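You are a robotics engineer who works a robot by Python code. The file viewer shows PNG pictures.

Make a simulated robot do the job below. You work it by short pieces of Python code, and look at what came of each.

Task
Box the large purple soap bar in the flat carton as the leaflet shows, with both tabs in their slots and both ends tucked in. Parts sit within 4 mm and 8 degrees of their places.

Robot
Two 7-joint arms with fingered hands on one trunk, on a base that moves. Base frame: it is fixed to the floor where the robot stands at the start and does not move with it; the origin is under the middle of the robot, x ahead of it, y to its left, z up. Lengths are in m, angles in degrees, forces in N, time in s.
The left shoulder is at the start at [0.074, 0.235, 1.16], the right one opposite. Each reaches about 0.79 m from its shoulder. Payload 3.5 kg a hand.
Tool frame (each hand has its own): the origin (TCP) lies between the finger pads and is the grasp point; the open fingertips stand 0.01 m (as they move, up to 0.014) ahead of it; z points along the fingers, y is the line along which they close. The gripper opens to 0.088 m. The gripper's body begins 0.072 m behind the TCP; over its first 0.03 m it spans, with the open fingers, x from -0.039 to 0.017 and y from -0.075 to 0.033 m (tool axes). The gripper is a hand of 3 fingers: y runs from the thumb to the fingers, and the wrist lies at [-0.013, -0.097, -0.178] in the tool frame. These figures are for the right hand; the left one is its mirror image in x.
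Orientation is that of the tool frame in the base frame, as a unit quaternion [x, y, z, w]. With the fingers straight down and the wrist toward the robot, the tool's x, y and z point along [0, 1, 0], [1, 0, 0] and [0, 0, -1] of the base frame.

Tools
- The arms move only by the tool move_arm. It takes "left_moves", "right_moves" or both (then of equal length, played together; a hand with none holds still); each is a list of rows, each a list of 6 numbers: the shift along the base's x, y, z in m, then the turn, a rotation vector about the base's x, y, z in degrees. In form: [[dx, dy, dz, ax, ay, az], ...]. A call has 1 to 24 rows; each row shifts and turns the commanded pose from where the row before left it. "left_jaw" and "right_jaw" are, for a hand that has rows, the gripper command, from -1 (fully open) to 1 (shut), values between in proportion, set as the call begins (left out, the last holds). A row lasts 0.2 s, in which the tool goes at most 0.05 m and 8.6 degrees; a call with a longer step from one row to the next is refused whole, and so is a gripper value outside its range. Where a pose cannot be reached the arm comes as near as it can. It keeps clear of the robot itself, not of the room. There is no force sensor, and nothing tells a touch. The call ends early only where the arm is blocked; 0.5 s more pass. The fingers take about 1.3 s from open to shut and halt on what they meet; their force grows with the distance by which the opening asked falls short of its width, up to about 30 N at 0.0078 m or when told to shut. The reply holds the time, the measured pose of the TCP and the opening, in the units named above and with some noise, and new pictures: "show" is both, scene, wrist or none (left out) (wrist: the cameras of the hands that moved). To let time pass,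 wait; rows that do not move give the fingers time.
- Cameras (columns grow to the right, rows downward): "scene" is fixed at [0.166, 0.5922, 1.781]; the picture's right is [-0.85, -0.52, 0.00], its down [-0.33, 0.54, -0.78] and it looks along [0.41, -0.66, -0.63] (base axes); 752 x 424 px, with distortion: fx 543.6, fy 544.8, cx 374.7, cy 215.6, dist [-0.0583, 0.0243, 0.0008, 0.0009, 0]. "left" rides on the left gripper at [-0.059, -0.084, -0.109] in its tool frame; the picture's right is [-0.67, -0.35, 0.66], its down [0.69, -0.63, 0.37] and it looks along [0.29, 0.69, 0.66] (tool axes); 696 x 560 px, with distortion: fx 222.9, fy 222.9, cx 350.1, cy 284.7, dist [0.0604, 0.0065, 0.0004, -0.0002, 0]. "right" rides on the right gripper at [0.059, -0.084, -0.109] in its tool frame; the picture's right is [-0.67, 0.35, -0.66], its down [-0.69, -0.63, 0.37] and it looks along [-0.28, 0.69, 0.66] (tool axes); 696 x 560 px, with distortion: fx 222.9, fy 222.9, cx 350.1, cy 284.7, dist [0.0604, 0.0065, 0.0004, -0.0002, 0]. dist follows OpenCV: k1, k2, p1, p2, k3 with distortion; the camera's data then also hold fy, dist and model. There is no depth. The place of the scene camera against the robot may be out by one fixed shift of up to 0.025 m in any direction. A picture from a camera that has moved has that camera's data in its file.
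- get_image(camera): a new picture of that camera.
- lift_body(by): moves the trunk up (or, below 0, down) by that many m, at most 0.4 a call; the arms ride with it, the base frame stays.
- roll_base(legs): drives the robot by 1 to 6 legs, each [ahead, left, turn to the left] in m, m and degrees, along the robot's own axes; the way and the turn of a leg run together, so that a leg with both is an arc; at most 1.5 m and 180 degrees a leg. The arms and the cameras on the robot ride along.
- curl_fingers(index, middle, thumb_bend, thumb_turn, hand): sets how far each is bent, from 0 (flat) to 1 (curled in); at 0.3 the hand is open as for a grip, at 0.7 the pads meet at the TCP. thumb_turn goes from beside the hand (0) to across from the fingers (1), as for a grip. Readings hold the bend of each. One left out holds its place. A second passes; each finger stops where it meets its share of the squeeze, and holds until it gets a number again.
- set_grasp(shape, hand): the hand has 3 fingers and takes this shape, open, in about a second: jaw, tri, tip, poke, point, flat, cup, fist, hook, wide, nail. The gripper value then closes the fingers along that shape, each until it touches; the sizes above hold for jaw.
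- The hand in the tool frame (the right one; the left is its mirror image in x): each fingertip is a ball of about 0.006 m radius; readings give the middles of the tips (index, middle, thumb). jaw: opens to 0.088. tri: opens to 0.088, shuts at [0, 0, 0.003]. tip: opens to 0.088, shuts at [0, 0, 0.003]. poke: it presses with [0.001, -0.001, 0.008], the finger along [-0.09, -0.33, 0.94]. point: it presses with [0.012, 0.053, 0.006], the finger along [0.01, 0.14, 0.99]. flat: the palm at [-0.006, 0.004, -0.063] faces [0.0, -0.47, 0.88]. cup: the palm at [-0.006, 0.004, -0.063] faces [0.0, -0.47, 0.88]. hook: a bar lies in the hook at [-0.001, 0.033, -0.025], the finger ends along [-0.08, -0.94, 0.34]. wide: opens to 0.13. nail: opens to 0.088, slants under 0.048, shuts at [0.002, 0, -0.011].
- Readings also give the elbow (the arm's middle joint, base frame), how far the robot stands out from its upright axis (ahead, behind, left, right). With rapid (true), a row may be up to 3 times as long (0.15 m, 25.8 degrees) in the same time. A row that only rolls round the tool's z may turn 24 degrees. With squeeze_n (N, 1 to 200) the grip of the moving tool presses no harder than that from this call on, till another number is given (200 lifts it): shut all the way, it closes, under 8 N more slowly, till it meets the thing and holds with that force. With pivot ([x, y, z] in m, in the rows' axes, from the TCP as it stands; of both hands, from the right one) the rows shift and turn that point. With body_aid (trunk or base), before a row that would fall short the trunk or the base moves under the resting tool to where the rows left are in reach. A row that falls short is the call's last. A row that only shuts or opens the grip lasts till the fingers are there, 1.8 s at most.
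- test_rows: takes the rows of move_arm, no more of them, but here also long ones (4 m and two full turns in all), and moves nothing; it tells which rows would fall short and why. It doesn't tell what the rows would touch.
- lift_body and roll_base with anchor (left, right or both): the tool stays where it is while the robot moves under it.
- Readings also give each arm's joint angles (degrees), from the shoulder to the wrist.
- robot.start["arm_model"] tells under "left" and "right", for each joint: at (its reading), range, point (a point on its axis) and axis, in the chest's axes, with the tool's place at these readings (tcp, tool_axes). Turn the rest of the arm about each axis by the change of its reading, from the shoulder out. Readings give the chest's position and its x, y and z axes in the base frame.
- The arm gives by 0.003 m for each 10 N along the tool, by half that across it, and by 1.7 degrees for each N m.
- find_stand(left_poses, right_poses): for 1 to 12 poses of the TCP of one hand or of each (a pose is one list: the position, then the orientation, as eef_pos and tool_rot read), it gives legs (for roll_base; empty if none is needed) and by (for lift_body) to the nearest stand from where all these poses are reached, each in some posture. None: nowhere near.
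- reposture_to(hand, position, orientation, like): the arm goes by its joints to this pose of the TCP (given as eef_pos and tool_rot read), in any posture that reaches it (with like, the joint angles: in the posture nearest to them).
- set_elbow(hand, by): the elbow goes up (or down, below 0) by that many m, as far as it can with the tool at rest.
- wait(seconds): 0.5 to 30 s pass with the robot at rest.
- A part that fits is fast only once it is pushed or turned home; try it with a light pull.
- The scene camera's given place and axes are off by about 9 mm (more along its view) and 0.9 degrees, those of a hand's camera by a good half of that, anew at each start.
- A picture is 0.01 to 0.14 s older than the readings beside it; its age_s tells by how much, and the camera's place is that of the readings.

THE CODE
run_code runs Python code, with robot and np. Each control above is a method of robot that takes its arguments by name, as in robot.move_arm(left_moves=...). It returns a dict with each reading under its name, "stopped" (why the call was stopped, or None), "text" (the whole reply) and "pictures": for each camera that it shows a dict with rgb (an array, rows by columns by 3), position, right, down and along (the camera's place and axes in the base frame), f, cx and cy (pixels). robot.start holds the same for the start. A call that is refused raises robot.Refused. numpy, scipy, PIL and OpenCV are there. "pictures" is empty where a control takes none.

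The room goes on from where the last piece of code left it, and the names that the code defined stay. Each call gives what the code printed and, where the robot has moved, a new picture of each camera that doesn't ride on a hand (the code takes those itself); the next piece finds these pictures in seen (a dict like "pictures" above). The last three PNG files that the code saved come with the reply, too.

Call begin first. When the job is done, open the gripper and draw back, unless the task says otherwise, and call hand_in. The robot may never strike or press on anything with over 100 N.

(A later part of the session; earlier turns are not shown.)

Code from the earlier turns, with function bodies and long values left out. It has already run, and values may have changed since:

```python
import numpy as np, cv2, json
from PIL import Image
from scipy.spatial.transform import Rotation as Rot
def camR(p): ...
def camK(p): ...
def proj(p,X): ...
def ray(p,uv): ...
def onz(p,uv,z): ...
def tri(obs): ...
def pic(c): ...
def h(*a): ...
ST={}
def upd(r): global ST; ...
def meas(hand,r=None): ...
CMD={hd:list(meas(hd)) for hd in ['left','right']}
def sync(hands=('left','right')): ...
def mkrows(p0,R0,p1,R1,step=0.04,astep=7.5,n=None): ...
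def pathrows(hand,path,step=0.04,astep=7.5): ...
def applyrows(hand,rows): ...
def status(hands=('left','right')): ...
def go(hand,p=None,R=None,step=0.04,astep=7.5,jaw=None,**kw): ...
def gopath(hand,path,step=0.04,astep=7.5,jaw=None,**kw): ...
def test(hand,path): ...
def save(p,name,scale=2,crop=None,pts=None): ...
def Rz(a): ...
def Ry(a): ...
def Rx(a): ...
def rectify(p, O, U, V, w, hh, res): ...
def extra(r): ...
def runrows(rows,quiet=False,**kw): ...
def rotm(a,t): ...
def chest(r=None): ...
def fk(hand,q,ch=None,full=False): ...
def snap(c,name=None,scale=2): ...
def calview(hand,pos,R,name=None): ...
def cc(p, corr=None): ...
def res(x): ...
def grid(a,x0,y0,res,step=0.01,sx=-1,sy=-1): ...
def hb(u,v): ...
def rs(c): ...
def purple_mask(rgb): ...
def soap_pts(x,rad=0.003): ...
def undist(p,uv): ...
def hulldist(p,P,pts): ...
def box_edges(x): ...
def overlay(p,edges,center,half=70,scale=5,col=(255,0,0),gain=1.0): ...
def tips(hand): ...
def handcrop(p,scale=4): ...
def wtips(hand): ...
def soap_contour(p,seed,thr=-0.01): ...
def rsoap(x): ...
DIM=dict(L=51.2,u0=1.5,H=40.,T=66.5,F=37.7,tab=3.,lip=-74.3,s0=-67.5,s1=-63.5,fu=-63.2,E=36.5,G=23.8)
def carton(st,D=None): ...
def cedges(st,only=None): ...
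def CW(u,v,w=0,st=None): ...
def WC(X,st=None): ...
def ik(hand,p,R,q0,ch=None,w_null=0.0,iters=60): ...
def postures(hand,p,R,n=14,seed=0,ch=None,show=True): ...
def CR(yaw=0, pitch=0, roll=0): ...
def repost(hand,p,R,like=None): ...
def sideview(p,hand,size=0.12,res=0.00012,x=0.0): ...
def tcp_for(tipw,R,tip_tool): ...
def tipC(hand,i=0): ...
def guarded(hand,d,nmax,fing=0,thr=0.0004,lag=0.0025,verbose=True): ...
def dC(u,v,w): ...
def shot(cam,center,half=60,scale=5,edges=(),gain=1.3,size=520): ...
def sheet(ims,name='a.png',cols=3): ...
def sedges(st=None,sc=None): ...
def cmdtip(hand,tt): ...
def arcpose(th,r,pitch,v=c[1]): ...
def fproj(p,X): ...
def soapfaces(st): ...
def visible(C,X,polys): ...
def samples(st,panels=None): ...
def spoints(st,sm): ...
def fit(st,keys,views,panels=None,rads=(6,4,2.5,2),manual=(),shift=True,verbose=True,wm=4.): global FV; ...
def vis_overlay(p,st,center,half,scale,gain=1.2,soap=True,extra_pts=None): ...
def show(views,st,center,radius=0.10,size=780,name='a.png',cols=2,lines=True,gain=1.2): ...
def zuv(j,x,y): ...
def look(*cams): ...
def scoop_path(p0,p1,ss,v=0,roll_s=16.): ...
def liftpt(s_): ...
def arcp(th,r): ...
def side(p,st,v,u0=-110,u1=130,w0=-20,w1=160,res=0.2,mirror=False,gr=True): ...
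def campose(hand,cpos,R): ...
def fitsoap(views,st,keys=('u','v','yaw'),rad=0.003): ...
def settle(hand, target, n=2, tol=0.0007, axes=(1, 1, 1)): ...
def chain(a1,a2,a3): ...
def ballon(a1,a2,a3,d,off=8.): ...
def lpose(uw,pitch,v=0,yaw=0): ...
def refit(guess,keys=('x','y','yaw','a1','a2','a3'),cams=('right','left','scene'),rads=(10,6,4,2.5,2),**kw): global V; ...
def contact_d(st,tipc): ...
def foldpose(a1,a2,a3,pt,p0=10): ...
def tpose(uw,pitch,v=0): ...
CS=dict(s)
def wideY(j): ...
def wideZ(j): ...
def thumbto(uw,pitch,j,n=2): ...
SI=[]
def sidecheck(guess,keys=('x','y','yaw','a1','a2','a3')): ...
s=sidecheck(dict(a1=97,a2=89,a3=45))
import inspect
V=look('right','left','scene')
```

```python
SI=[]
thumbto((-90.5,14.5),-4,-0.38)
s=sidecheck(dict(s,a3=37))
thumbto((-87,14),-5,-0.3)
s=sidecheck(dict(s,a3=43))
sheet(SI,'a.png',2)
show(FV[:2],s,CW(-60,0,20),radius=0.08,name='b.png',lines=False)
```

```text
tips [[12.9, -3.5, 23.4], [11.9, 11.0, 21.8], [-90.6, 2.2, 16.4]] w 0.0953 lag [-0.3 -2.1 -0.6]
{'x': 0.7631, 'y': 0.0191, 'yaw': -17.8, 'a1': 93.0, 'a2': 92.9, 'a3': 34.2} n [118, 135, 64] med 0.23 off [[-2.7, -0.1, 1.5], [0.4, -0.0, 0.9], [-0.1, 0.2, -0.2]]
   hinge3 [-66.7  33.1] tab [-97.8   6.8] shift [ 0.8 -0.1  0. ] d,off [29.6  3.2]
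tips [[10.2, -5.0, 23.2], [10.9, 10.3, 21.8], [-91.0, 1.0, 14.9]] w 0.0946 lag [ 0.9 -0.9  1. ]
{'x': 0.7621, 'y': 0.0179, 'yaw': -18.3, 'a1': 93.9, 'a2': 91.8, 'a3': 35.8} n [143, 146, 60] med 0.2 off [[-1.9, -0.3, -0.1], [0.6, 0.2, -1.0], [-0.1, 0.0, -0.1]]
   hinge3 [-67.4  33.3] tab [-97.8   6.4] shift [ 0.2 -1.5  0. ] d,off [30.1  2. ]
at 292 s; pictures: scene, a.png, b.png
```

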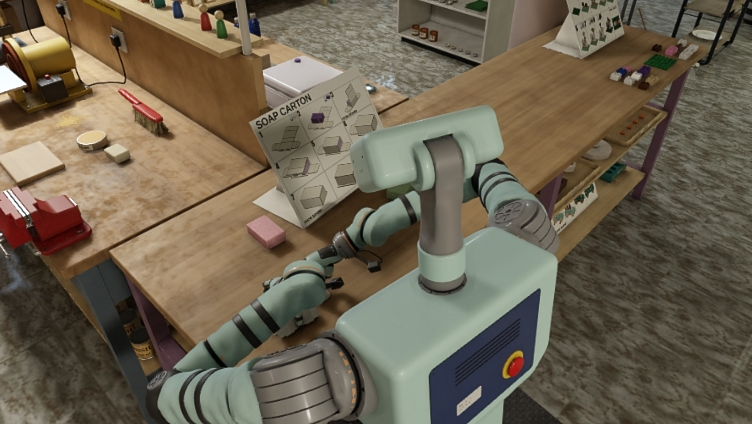

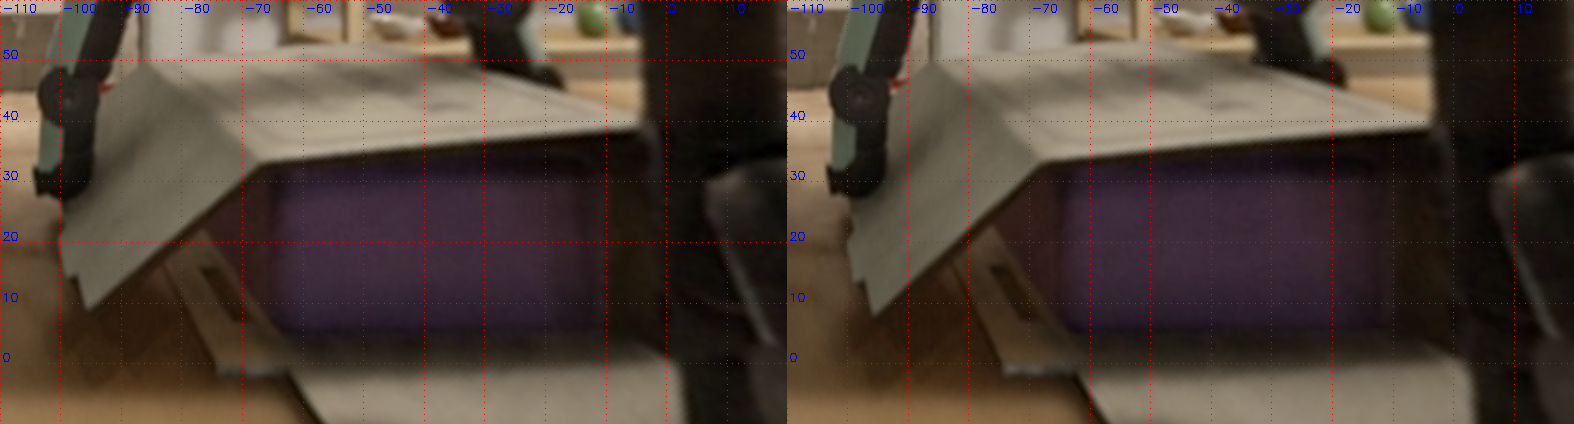

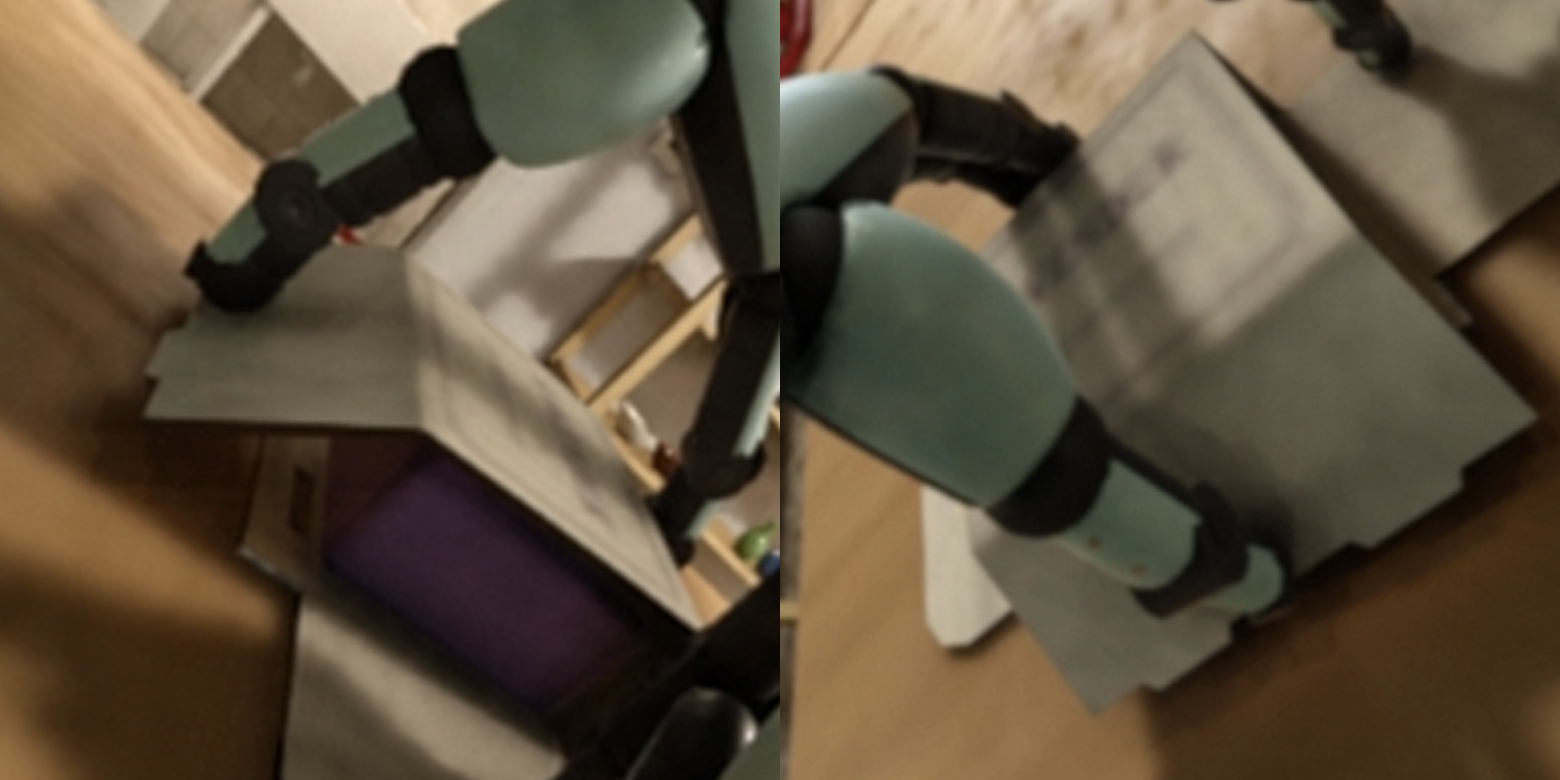

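```python
r=robot.wait(seconds=1.0);upd(r)
print(r['text'])
print(np.round(WC(wtips('left')),1), tips('left'))
```

```text
t: 292.8
left_eef_pos: [0.7243, 0.0319, 0.8819]
left_tool_rot: [0.804, 0.593, 0.023, 0.035]
left_width: 0.093
left_shape: wide
left_bend: [0.29, 0.3, 0.38, 0.97]
left_fingertips: [[-0.0049, 0.0522, 0.0014], [0.0094, 0.0511, 0.0016], [0.0001, -0.051, 0.0001]]
left_joint angles: [52.4, 34.8, -58.3, 130.7, 66.6, -135.2, 131.1]
left_elbow: [0.6964, 0.3432, 0.9765]
right_eef_pos: [0.7301, -0.0504, 0.8695]
right_tool_rot: [0.312, 0.925, 0.207, 0.068]
right_width: 0.0
right_shape: poke
right_bend: [0.73, 0.93, 1.0, 1.0]
right_fingertips: [[0.0031, -0.0035, 0.0008], [-0.0077, -0.0027, -0.0385], [0.005, -0.0025, -0.0344]]
right_joint angles: [65.6, 55.6, -77.6, 112.2, 69.2, -15.1, 8.0]
right_elbow: [0.4594, -0.3928, 1.0738]
trunk travel left (down, up): [-0.226, 0.229]
robot x, y, heading: [0.3136, 0.1022, -18.6]
stands out: [0.477, 0.256, 0.417, 0.489]
chest position: [0.3249, 0.0969, 1.1485]
chest axes: [[0.9384, -0.3151, -0.1421], [0.3184, 0.948, 0.0002], [0.1347, -0.0454, 0.9899]]
[[ 12.1  -4.2  22.6]
 [ 11.   10.1  22.2]
 [-90.9   0.9  15.2]] [[-0.0049  0.0522  0.0014]
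 [ 0.0094  0.0511  0.0016]
 [ 0.0001 -0.051   0.0001]]
at 293 s; pictures: scene
```

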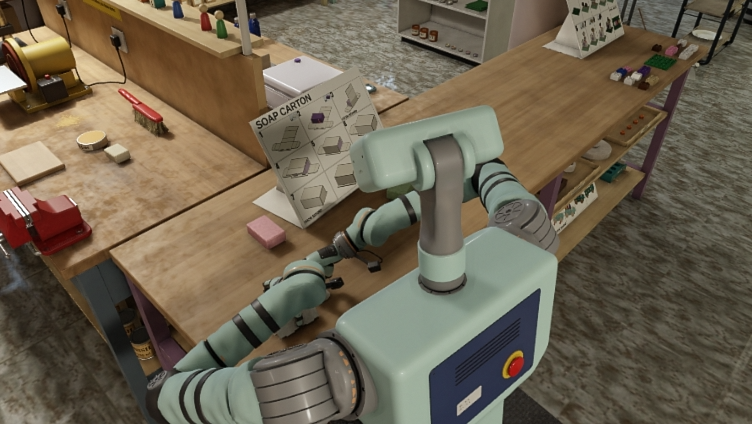

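```python
SI=[]
thumbto((-84,14),-6,-0.22,n=4)
print(tips('left'),ST['left_bend'])
s=sidecheck(dict(s,a3=43))
sheet(SI,'a.png',2)
show(FV[:2],s,CW(-40,0,20),radius=0.09,name='b.png',lines=False)
```

```text
tips [[6.9, -4.6, 25.3], [4.3, 9.3, 24.8], [-89.9, 0.3, 16.2]] w 0.0829 lag [ 2.   0.1 -1.7]
[[-0.0046  0.048   0.0023]
 [ 0.0093  0.0453  0.0025]
 [ 0.0005 -0.0493  0.0015]] [0.32, 0.33, 0.31, 0.97]
{'x': 0.7627, 'y': 0.0184, 'yaw': -18.1, 'a1': 98.6, 'a2': 87.0, 'a3': 43.4} n [140, 156, 56] med 0.23 off [[-0.5, -0.0, -0.1], [2.3, -0.0, -0.5], [0.1, 0.1, 0.0]]
   hinge3 [-70.7  33. ] tab [-97.3   2.2] shift [ 0.6 -0.9  0. ] d,off [25.7  4. ]
at 294 s; pictures: scene, a.png, b.png
```

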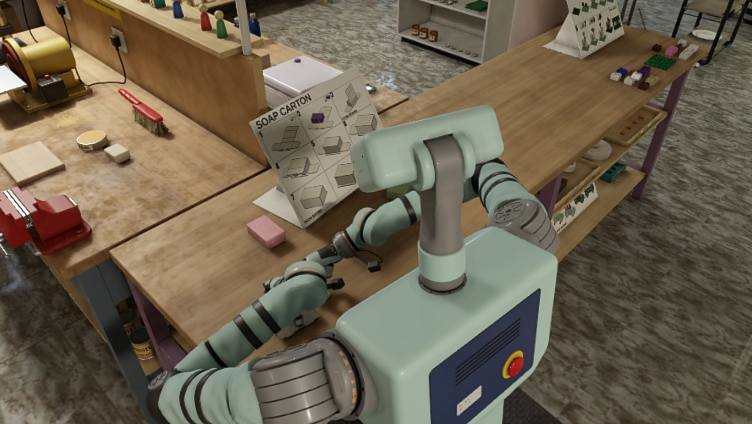

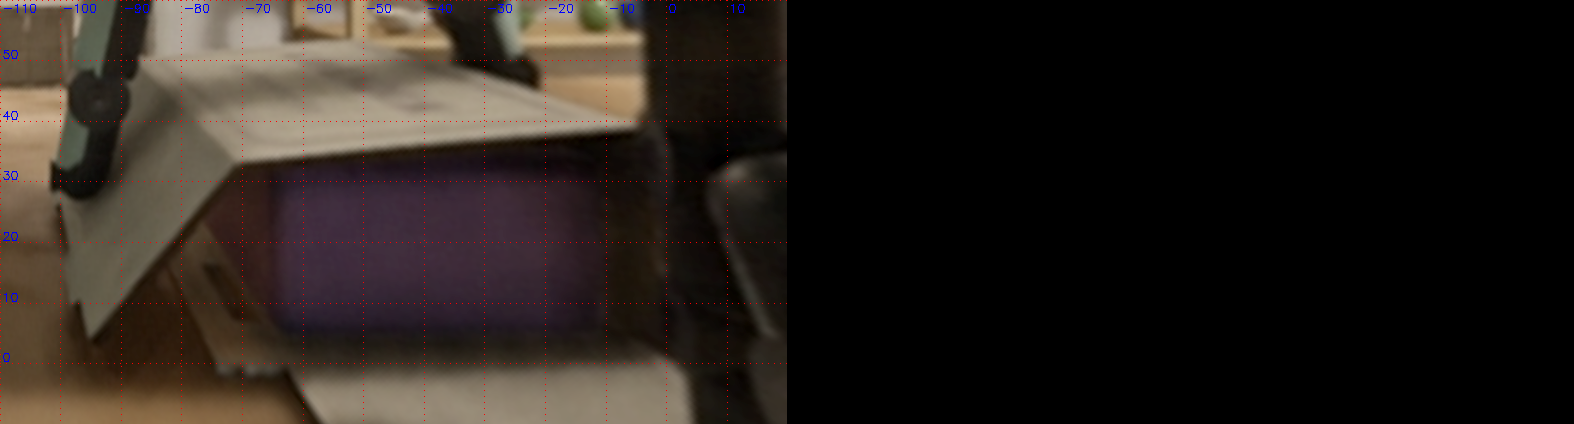

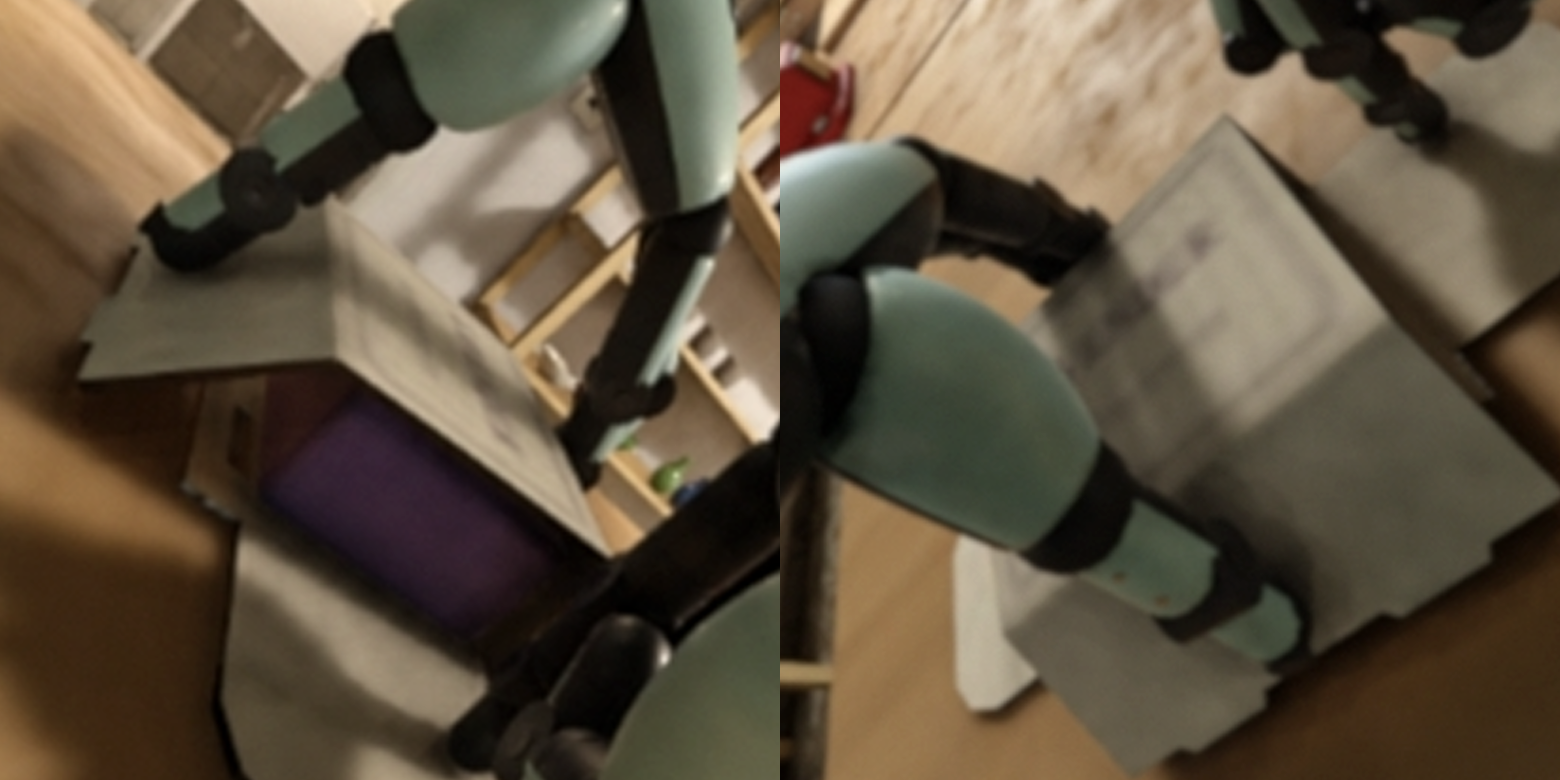

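```python
JL=-0.22
def pinch(uw,fu,pitch,n=4,dj=None):
    global JL
    T=np.array(tips('left'));sep=(T[0,1]+T[1,1])/2-T[2,1]
    want=(fu-uw[0])/1000/np.cos(np.radians(pitch))
    j=JL+(sep-want)/0.065 if dj is None else JL+dj
    R=CR(0,pitch);tt_=np.array([0,T[2,1]+(wideY(JL)-wideY(j)),wideZ(j)-0.0005])
    p=tcp_for(CW(uw[0],0,uw[1]),R,tt_)
    rows=mkrows(*CMD['left'],p,R,step=0.004,astep=3,n=n)
    runrows({'left':rows},quiet=True,left_jaw=j);JL=j
    print('j',round(j,3),'tips',np.round(WC(wtips('left')),1).tolist(),'y',np.round(np.array(tips('left'))[:,1]*1000,1),'cmd',round(wideY(j)*1000,1),'w',ST['left_width'],'lag',np.round(WC(CMD['left'][0])-WC(meas('left')[0]),1))
SI=[]
pinch((-86,14),9.5,-6,dj=0)
s=sidecheck(dict(s,a1=93,a2=93,a3=45))
pinch((-82.5,13),9,-7)
s=sidecheck(dict(s,a3=52))
sheet(SI,'a.png',2)
show(FV[:2],s,CW(-40,0,20),radius=0.09,name='b.png',lines=False)
```

```text
j -0.22 tips [[9.3, -3.6, 23.9], [6.0, 10.7, 24.7], [-88.5, -0.1, 15.7]] y [ 48.4  45.3 -49.7] cmd 45.4 w 0.0828 lag [ 2.1 -1.2 -1.8]
{'x': 0.7625, 'y': 0.0185, 'yaw': -18.0, 'a1': 99.2, 'a2': 86.6, 'a3': 44.4} n [142, 162, 60] med 0.22 off [[-1.6, 0.2, 0.0], [0.3, -1.1, -1.5], [0.0, 0.1, -0.1]]
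   hinge3 [-71.   32.8] tab [-97.1   1.6] shift [ 0.4 -0.8  0. ] d,off [24.6  2.7]
j -0.153 tips [[9.6, -4.9, 24.9], [7.9, 8.6, 24.3], [-86.2, 0.4, 13.3]] y [ 47.3  45.6 -49.2] cmd 43.3 w 0.0827 lag [ 2.1  0.1 -0.9]
{'x': 0.7634, 'y': 0.0184, 'yaw': -18.0, 'a1': 98.5, 'a2': 87.2, 'a3': 50.1} n [144, 163, 53] med 0.24 off [[-0.5, 0.4, -0.5], [4.3, -1.0, -0.8], [0.2, 0.0, 0.1]]
   hinge3 [-70.6  33. ] tab [-93.5  -0.7] shift [ 1.3 -0.6  0. ] d,off [25.9  3. ]
at 297 s; pictures: scene, a.png, b.png
```

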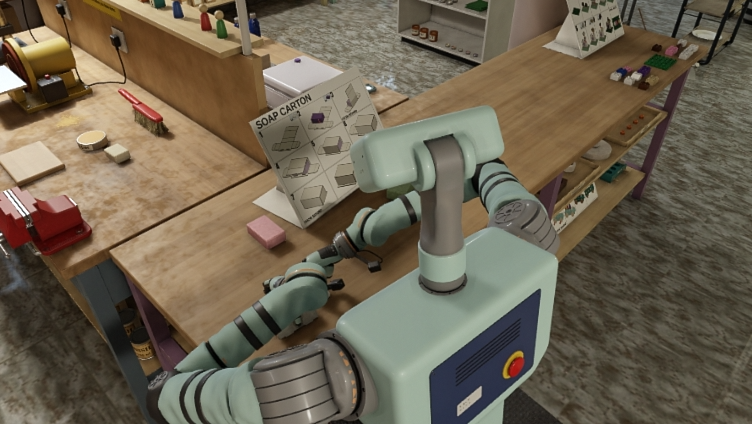

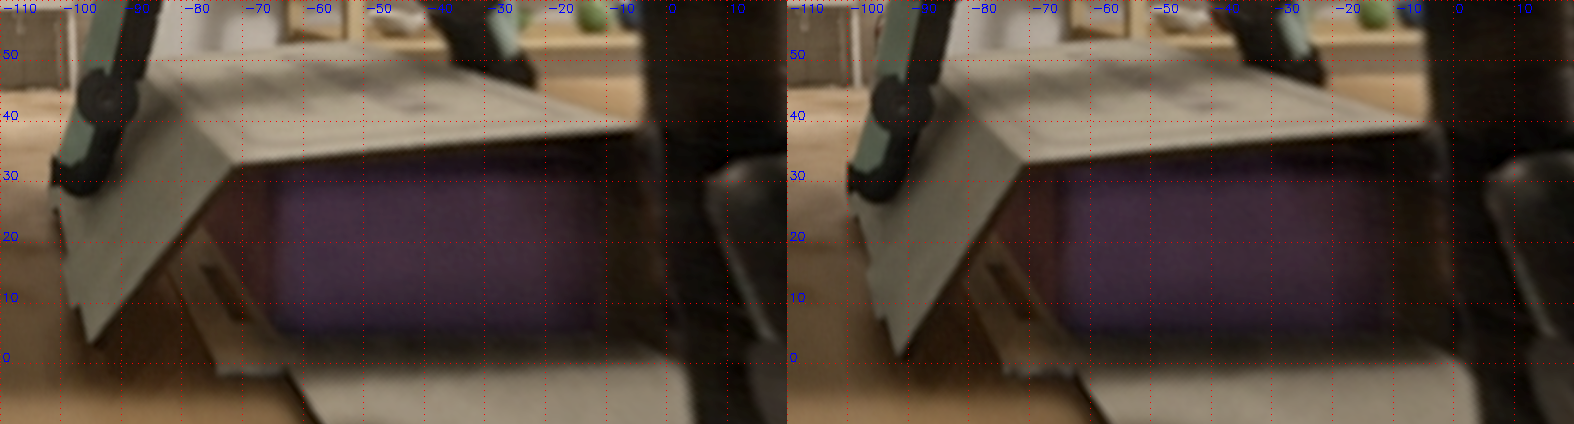

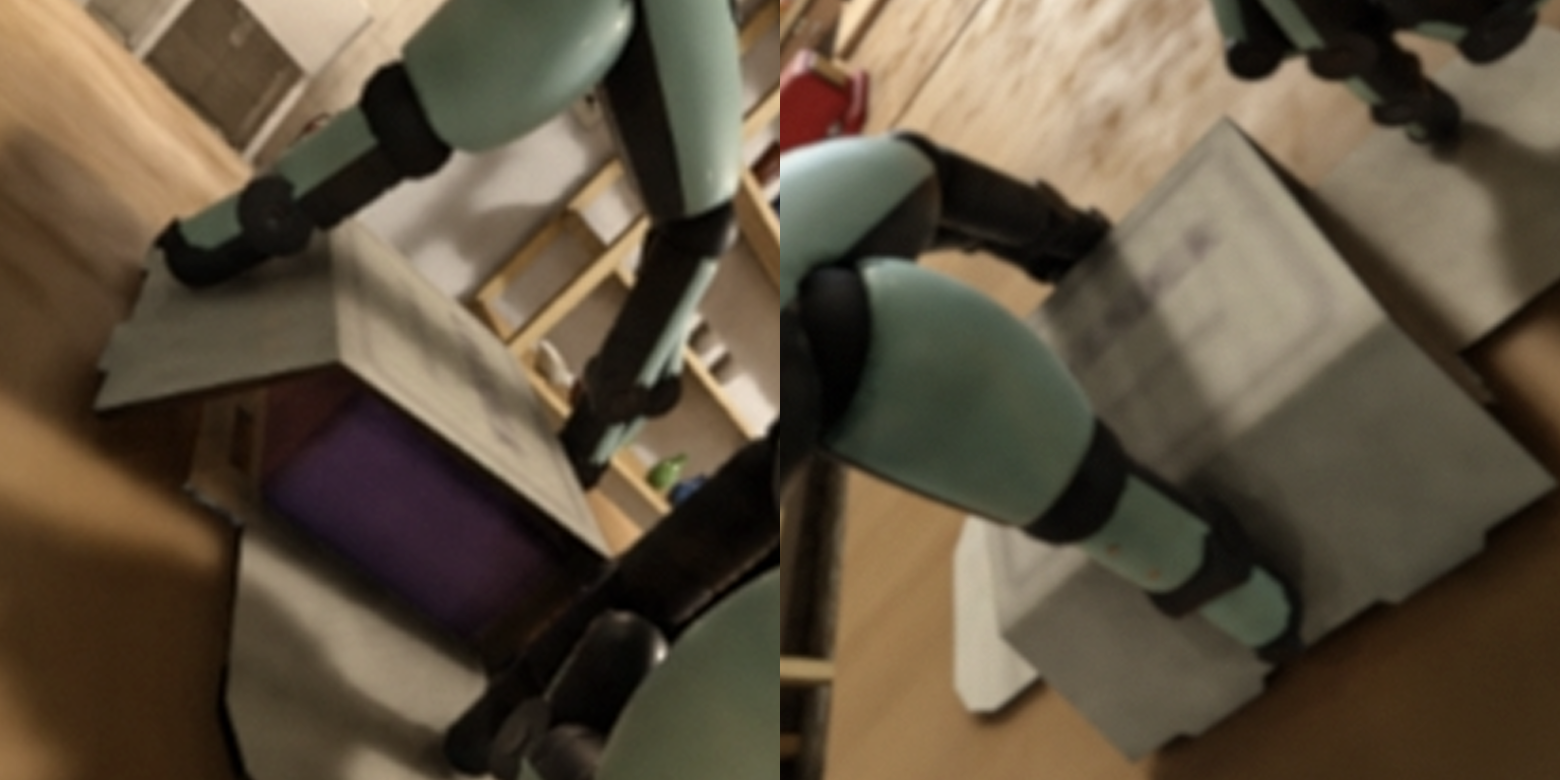

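```python
def sec(p,st,v=0,u0=-120,u1=40,w0=-10,w1=110,res=0.125):
    a=side(p,st,v,u0,u1,w0,w1,res).copy()
    c=chain(st['a1'],st['a2'],st['a3']);t=(c[3]-c[2])/DIM['F'];c=np.vstack([[-74.3,0],c,c[3]+3*t])
    P=np.c_[(c[:,0]-u0)/res,(w1-c[:,1])/res].astype(np.int32)
    cv2.polylines(a,[P],False,(0,255,0),1)
    for q in WC(wtips('left'),st): cv2.circle(a,(int((q[0]-u0)/res),int((w1-q[2])/res)),int(6/res),(0,255,255),1)
    return a
Image.fromarray(sec(FV[0],s)).save('a.png')
```

```text
at 297 s; pictures: a.png
```

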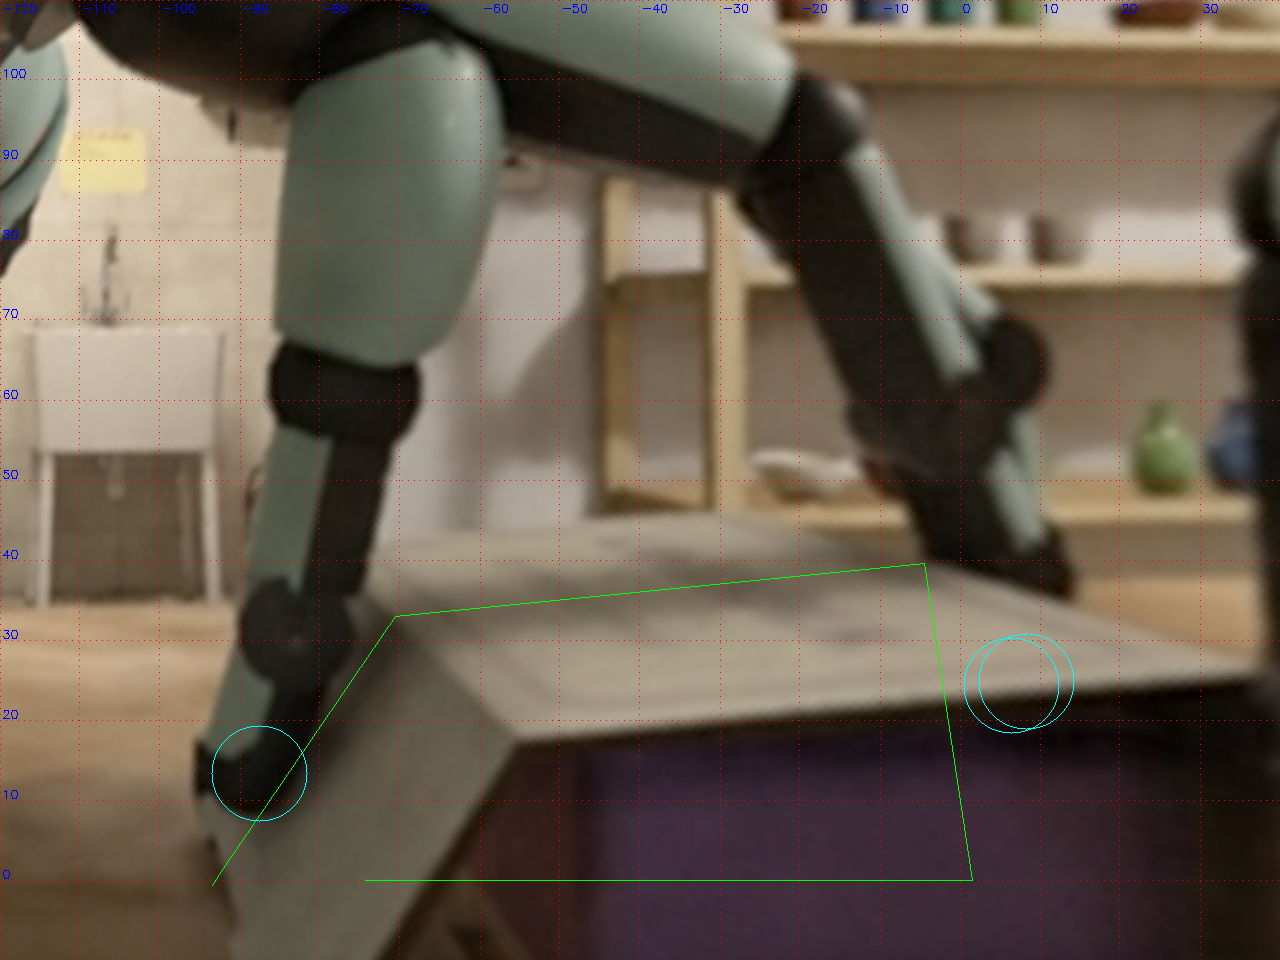

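```python
def lstep(du=0,dw=0,dp=0,j=None,n=4,dv=0,piv=None):
    global JL
    p,R=CMD['left'];ax=Rz(CS['yaw']).apply([0,1,0]);Q=Rot.from_rotvec(ax*np.radians(dp)) if 'Rot' in globals() else Rz(CS['yaw'])*Ry(dp)*Rz(-CS['yaw'])
    c=p if piv is None else CW(*piv)
    p2=c+Q.apply(p-c)+dC(du,dv,dw)
    rows=mkrows(p,R,p2,Q*R,step=0.004,astep=3,n=n)
    kw={} if j is None else dict(left_jaw=j)
    runrows({'left':rows},quiet=True,**kw)
    if j is not None: JL=j
    print('j',round(JL,3),'tips',np.round(WC(wtips('left')),1).tolist(),'y',np.round(np.array(tips('left'))[:,1]*1000,1),'cmd',round(wideY(JL)*1000,1),'w',ST['left_width'],'lag',np.round(WC(CMD['left'][0])-WC(meas('left')[0]),1))
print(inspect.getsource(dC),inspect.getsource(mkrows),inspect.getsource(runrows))
SI=[]
lstep(dw=2.5,j=-0.09)
s=sidecheck(dict(s,a1=95,a2=90,a3=60))
Image.fromarray(sec(FV[0],s)).save('a.png')
show(FV[:2],s,CW(-40,0,20),radius=0.09,name='b.png',lines=True)
```

```text
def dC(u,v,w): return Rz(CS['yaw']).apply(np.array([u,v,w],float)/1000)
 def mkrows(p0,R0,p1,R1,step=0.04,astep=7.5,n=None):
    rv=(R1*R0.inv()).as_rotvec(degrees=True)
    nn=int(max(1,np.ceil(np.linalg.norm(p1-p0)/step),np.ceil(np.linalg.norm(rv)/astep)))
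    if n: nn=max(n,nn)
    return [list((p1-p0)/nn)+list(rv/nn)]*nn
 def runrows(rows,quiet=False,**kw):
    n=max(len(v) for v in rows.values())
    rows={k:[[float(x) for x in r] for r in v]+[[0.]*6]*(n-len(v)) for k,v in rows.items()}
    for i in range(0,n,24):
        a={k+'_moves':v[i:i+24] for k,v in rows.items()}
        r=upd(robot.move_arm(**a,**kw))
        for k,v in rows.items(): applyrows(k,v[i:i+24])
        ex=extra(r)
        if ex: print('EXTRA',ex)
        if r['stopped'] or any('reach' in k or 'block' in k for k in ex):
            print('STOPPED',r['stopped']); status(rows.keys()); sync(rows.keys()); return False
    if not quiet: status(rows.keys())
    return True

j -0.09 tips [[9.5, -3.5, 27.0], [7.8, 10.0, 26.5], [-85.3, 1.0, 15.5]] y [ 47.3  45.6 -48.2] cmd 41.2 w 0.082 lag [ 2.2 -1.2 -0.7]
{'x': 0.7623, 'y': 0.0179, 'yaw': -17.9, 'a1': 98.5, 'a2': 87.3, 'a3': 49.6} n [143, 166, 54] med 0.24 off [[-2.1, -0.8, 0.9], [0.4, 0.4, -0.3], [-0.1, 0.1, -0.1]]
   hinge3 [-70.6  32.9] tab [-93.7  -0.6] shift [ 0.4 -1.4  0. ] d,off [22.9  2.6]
at 298 s; pictures: scene, a.png, b.png
```

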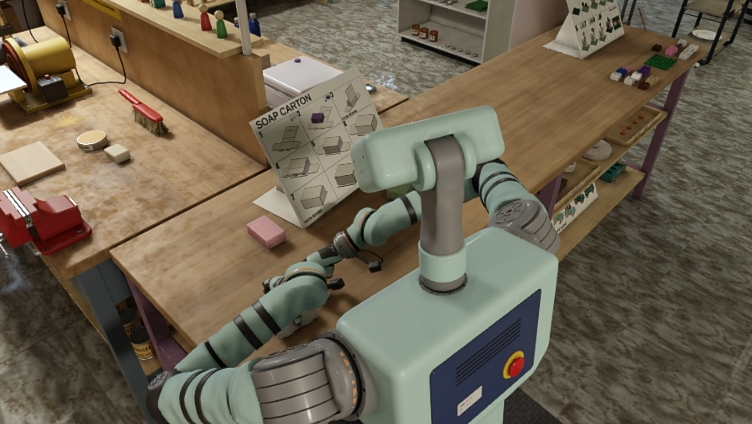

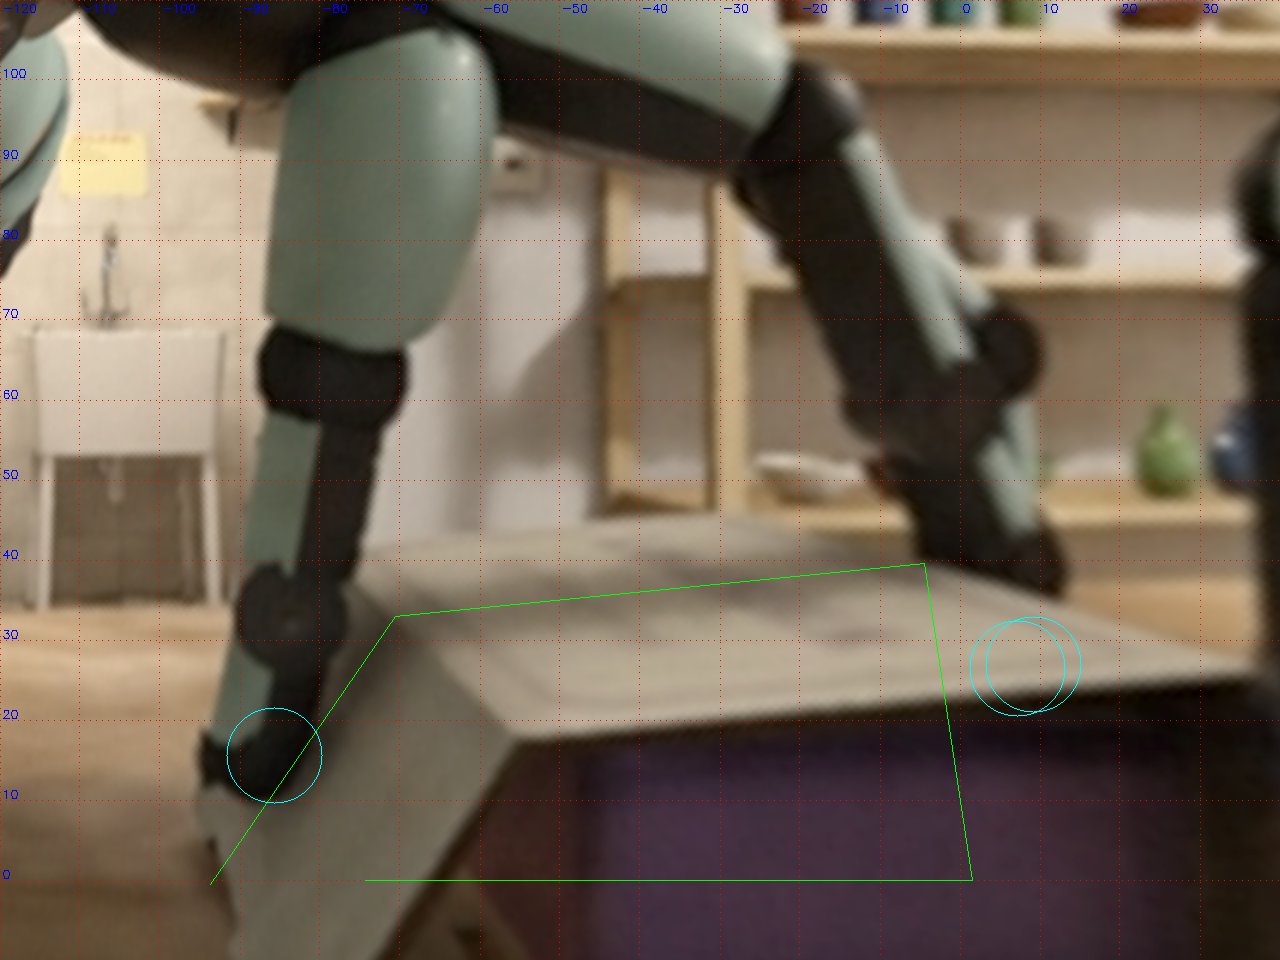

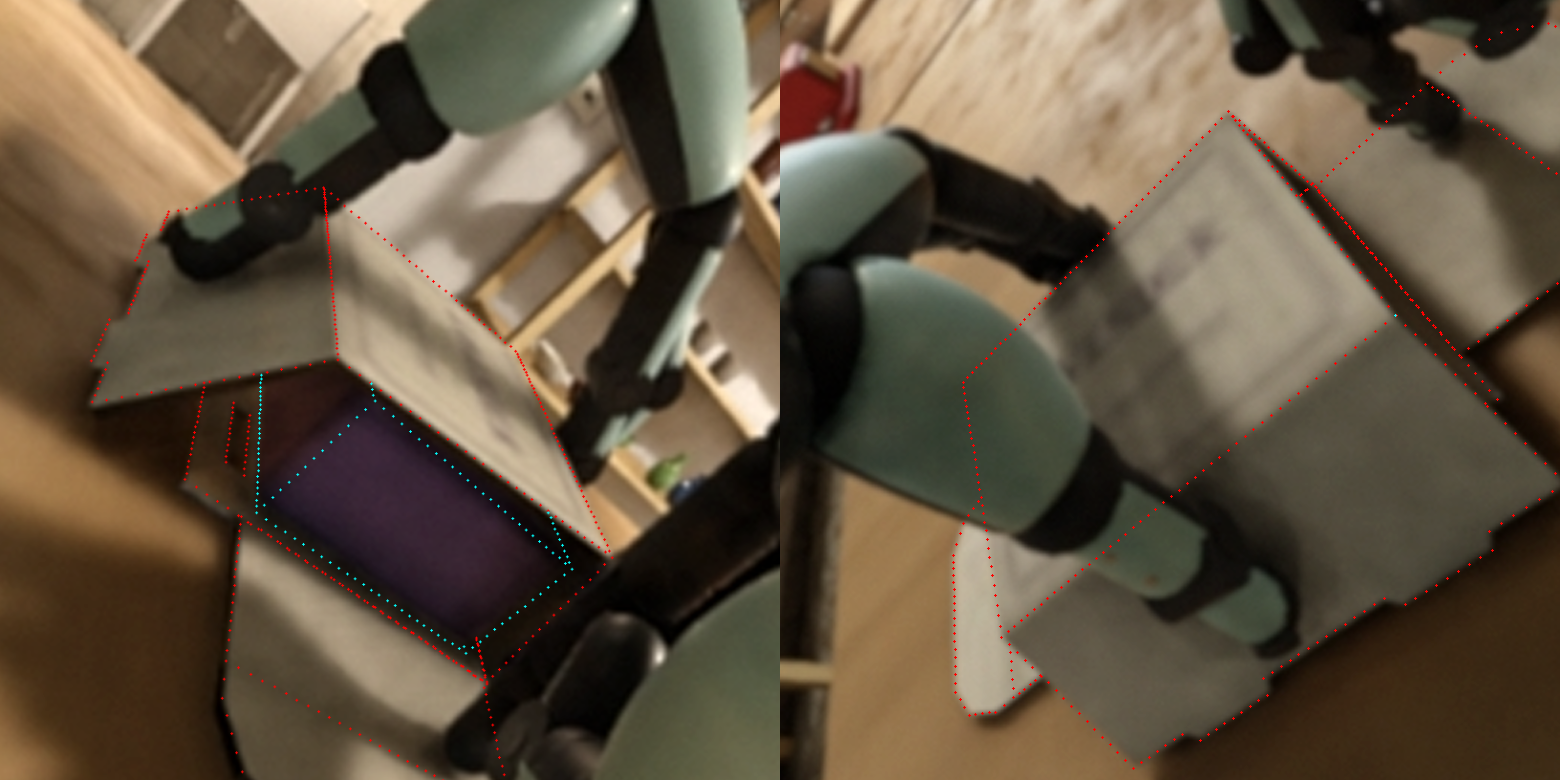

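```python
print(ST['left_bend'])
def lrep():
    print('bend',ST['left_bend'],'tips',np.round(WC(wtips('left')),1).tolist(),'y',np.round(np.array(tips('left'))[:,1]*1000,1),'w',ST['left_width'],'lag',np.round(WC(CMD['left'][0])-WC(meas('left')[0]),1),'rlag',np.round(WC(CMD['right'][0])-WC(meas('right')[0]),1))
r=upd(robot.curl_fingers(thumb_bend=0.38,hand='left'));print(extra(r))
lrep()
SI=[]
s=sidecheck(dict(s,a3=55))
Image.fromarray(sec(FV[0],s)).save('a.png')
show(FV[:2],s,CW(-40,0,20),radius=0.09,name='b.png',lines=True)
```

```text
[0.33, 0.35, 0.32, 0.98]
{}
bend [0.34, 0.34, 0.39, 0.98] tips [[8.3, -3.7, 28.1], [7.5, 10.1, 27.2], [-81.5, 0.6, 17.4]] y [ 46.6  45.6 -43.9] w 0.0754 lag [ 2.6 -1.5 -1.5] rlag [ 0.5  0.1 -2.8]
{'x': 0.7632, 'y': 0.0176, 'yaw': -17.9, 'a1': 95.4, 'a2': 90.5, 'a3': 50.3} n [158, 164, 58] med 0.25 off [[-0.6, 0.4, 0.0], [1.7, -1.4, -1.3], [0.1, -0.0, 0.0]]
   hinge3 [-68.4  33. ] tab [-91.   -0.8] shift [ 1.3 -1.5  0. ] d,off [21.1  3.3]
at 300 s; pictures: scene, a.png, b.png
```

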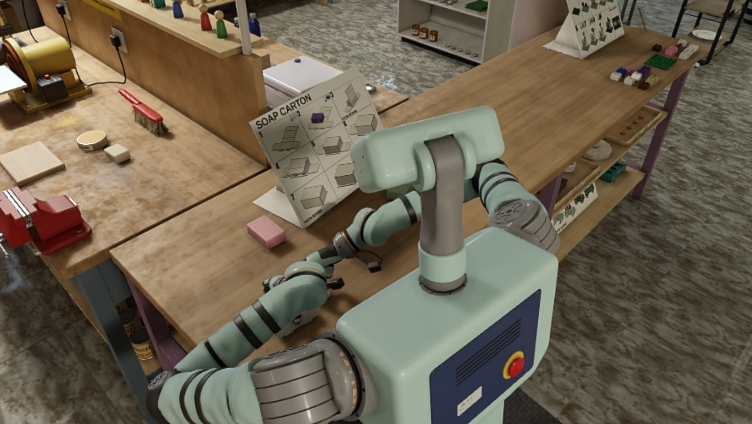

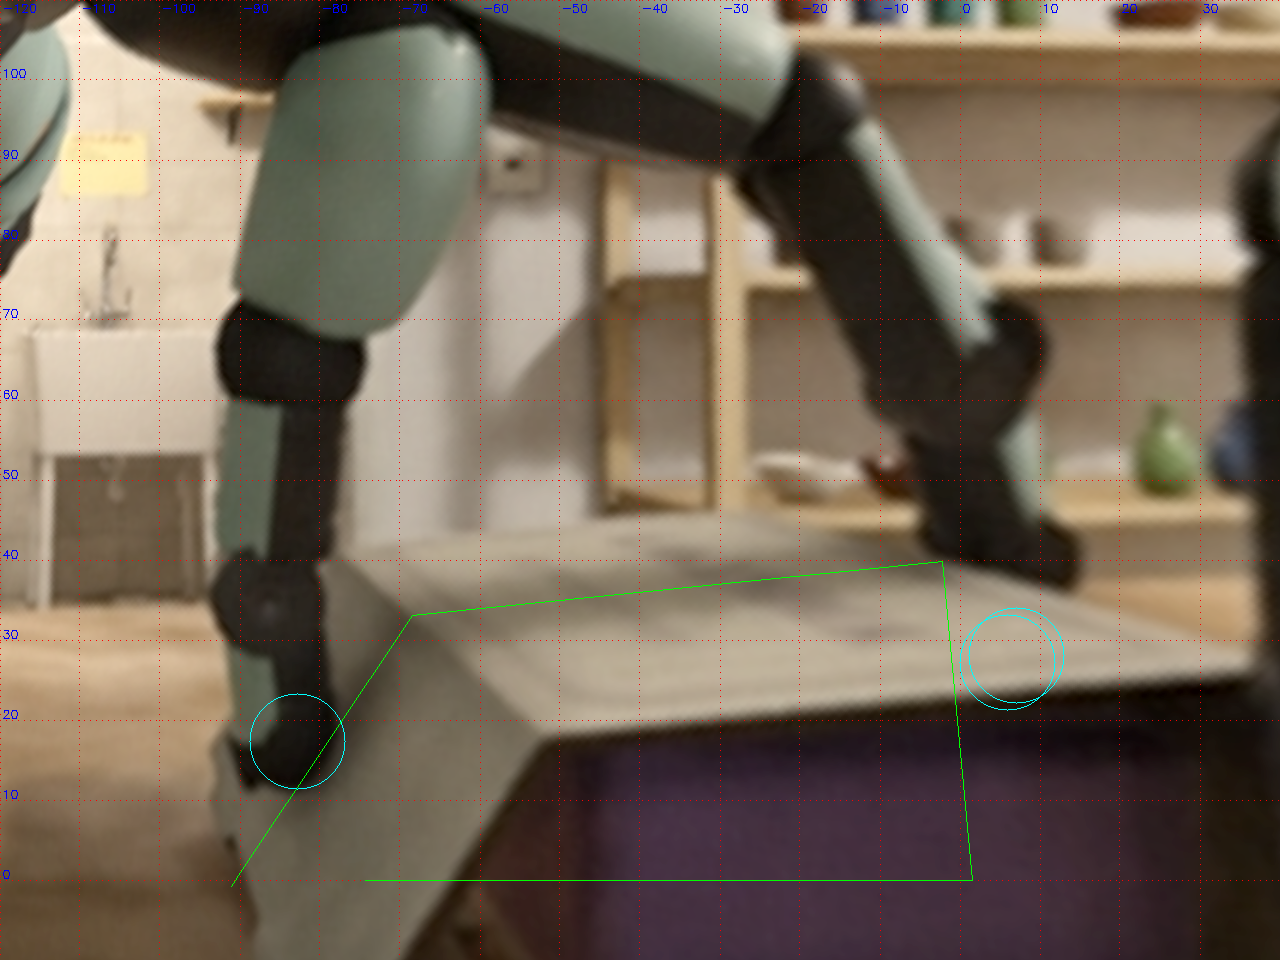

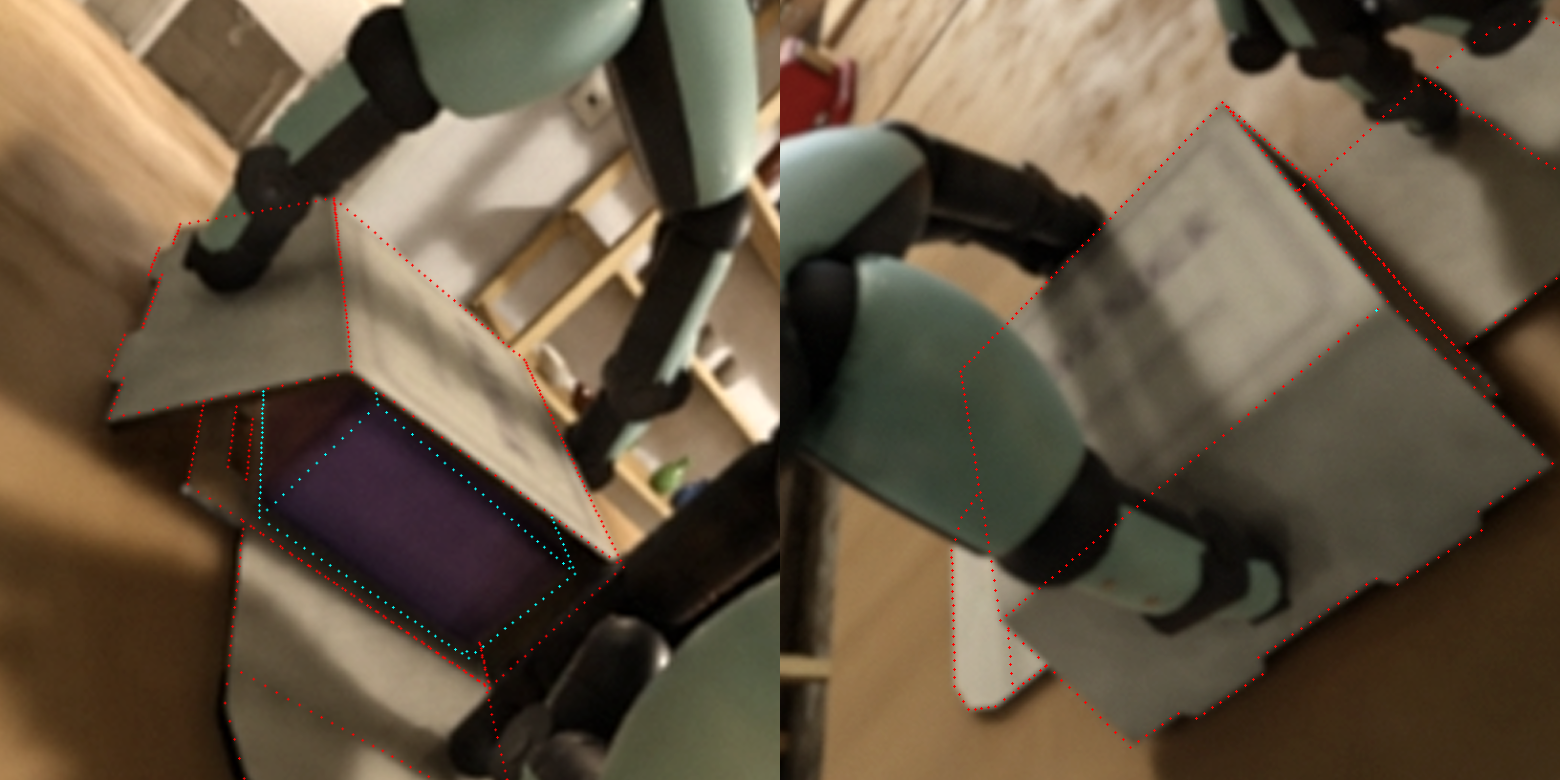

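```python
def lcurl(**k):
    r=upd(robot.curl_fingers(hand='left',**k));lrep()
lcurl(thumb_bend=0.33)
lstep(dp=-3,dw=-1.5,piv=(8,0,27))
lrep()
SI=[]
s=sidecheck(dict(s))
Image.fromarray(sec(FV[0],s)).save('a.png')
show(FV[:2],s,CW(-40,0,20),radius=0.09,name='b.png',lines=True)
```

```text
bend [0.32, 0.34, 0.39, 0.98] tips [[9.4, -3.6, 27.1], [7.8, 10.2, 26.9], [-83.1, 2.2, 16.9]] y [ 47.6  46.  -45.4] w 0.0789 lag [ 2.7 -1.3 -1.1] rlag [ 1.7 -0.7 -2.8]
j -0.09 tips [[11.4, -5.2, 28.3], [8.4, 8.6, 26.0], [-85.3, 1.4, 12.4]] y [ 49.4  46.  -48.6] cmd 41.2 w 0.0824 lag [ 2.2  0.  -1.9]
bend [0.31, 0.34, 0.37, 0.98] tips [[11.4, -5.2, 28.3], [8.4, 8.6, 26.0], [-85.3, 1.4, 12.4]] y [ 49.4  46.  -48.6] w 0.0824 lag [ 2.2  0.  -1.9] rlag [ 1.9 -0.1 -2.7]
{'x': 0.7616, 'y': 0.0174, 'yaw': -18.0, 'a1': 95.1, 'a2': 90.7, 'a3': 50.6} n [148, 155, 66] med 0.23 off [[-2.1, 0.4, 0.0], [0.3, -0.5, -0.5], [-0.0, 0.0, -0.0]]
   hinge3 [-68.2  33.1] tab [-90.7  -0.8] shift [-0.1 -2.2  0. ] d,off [26.6  2.7]
at 302 s; pictures: scene, a.png, b.png
```

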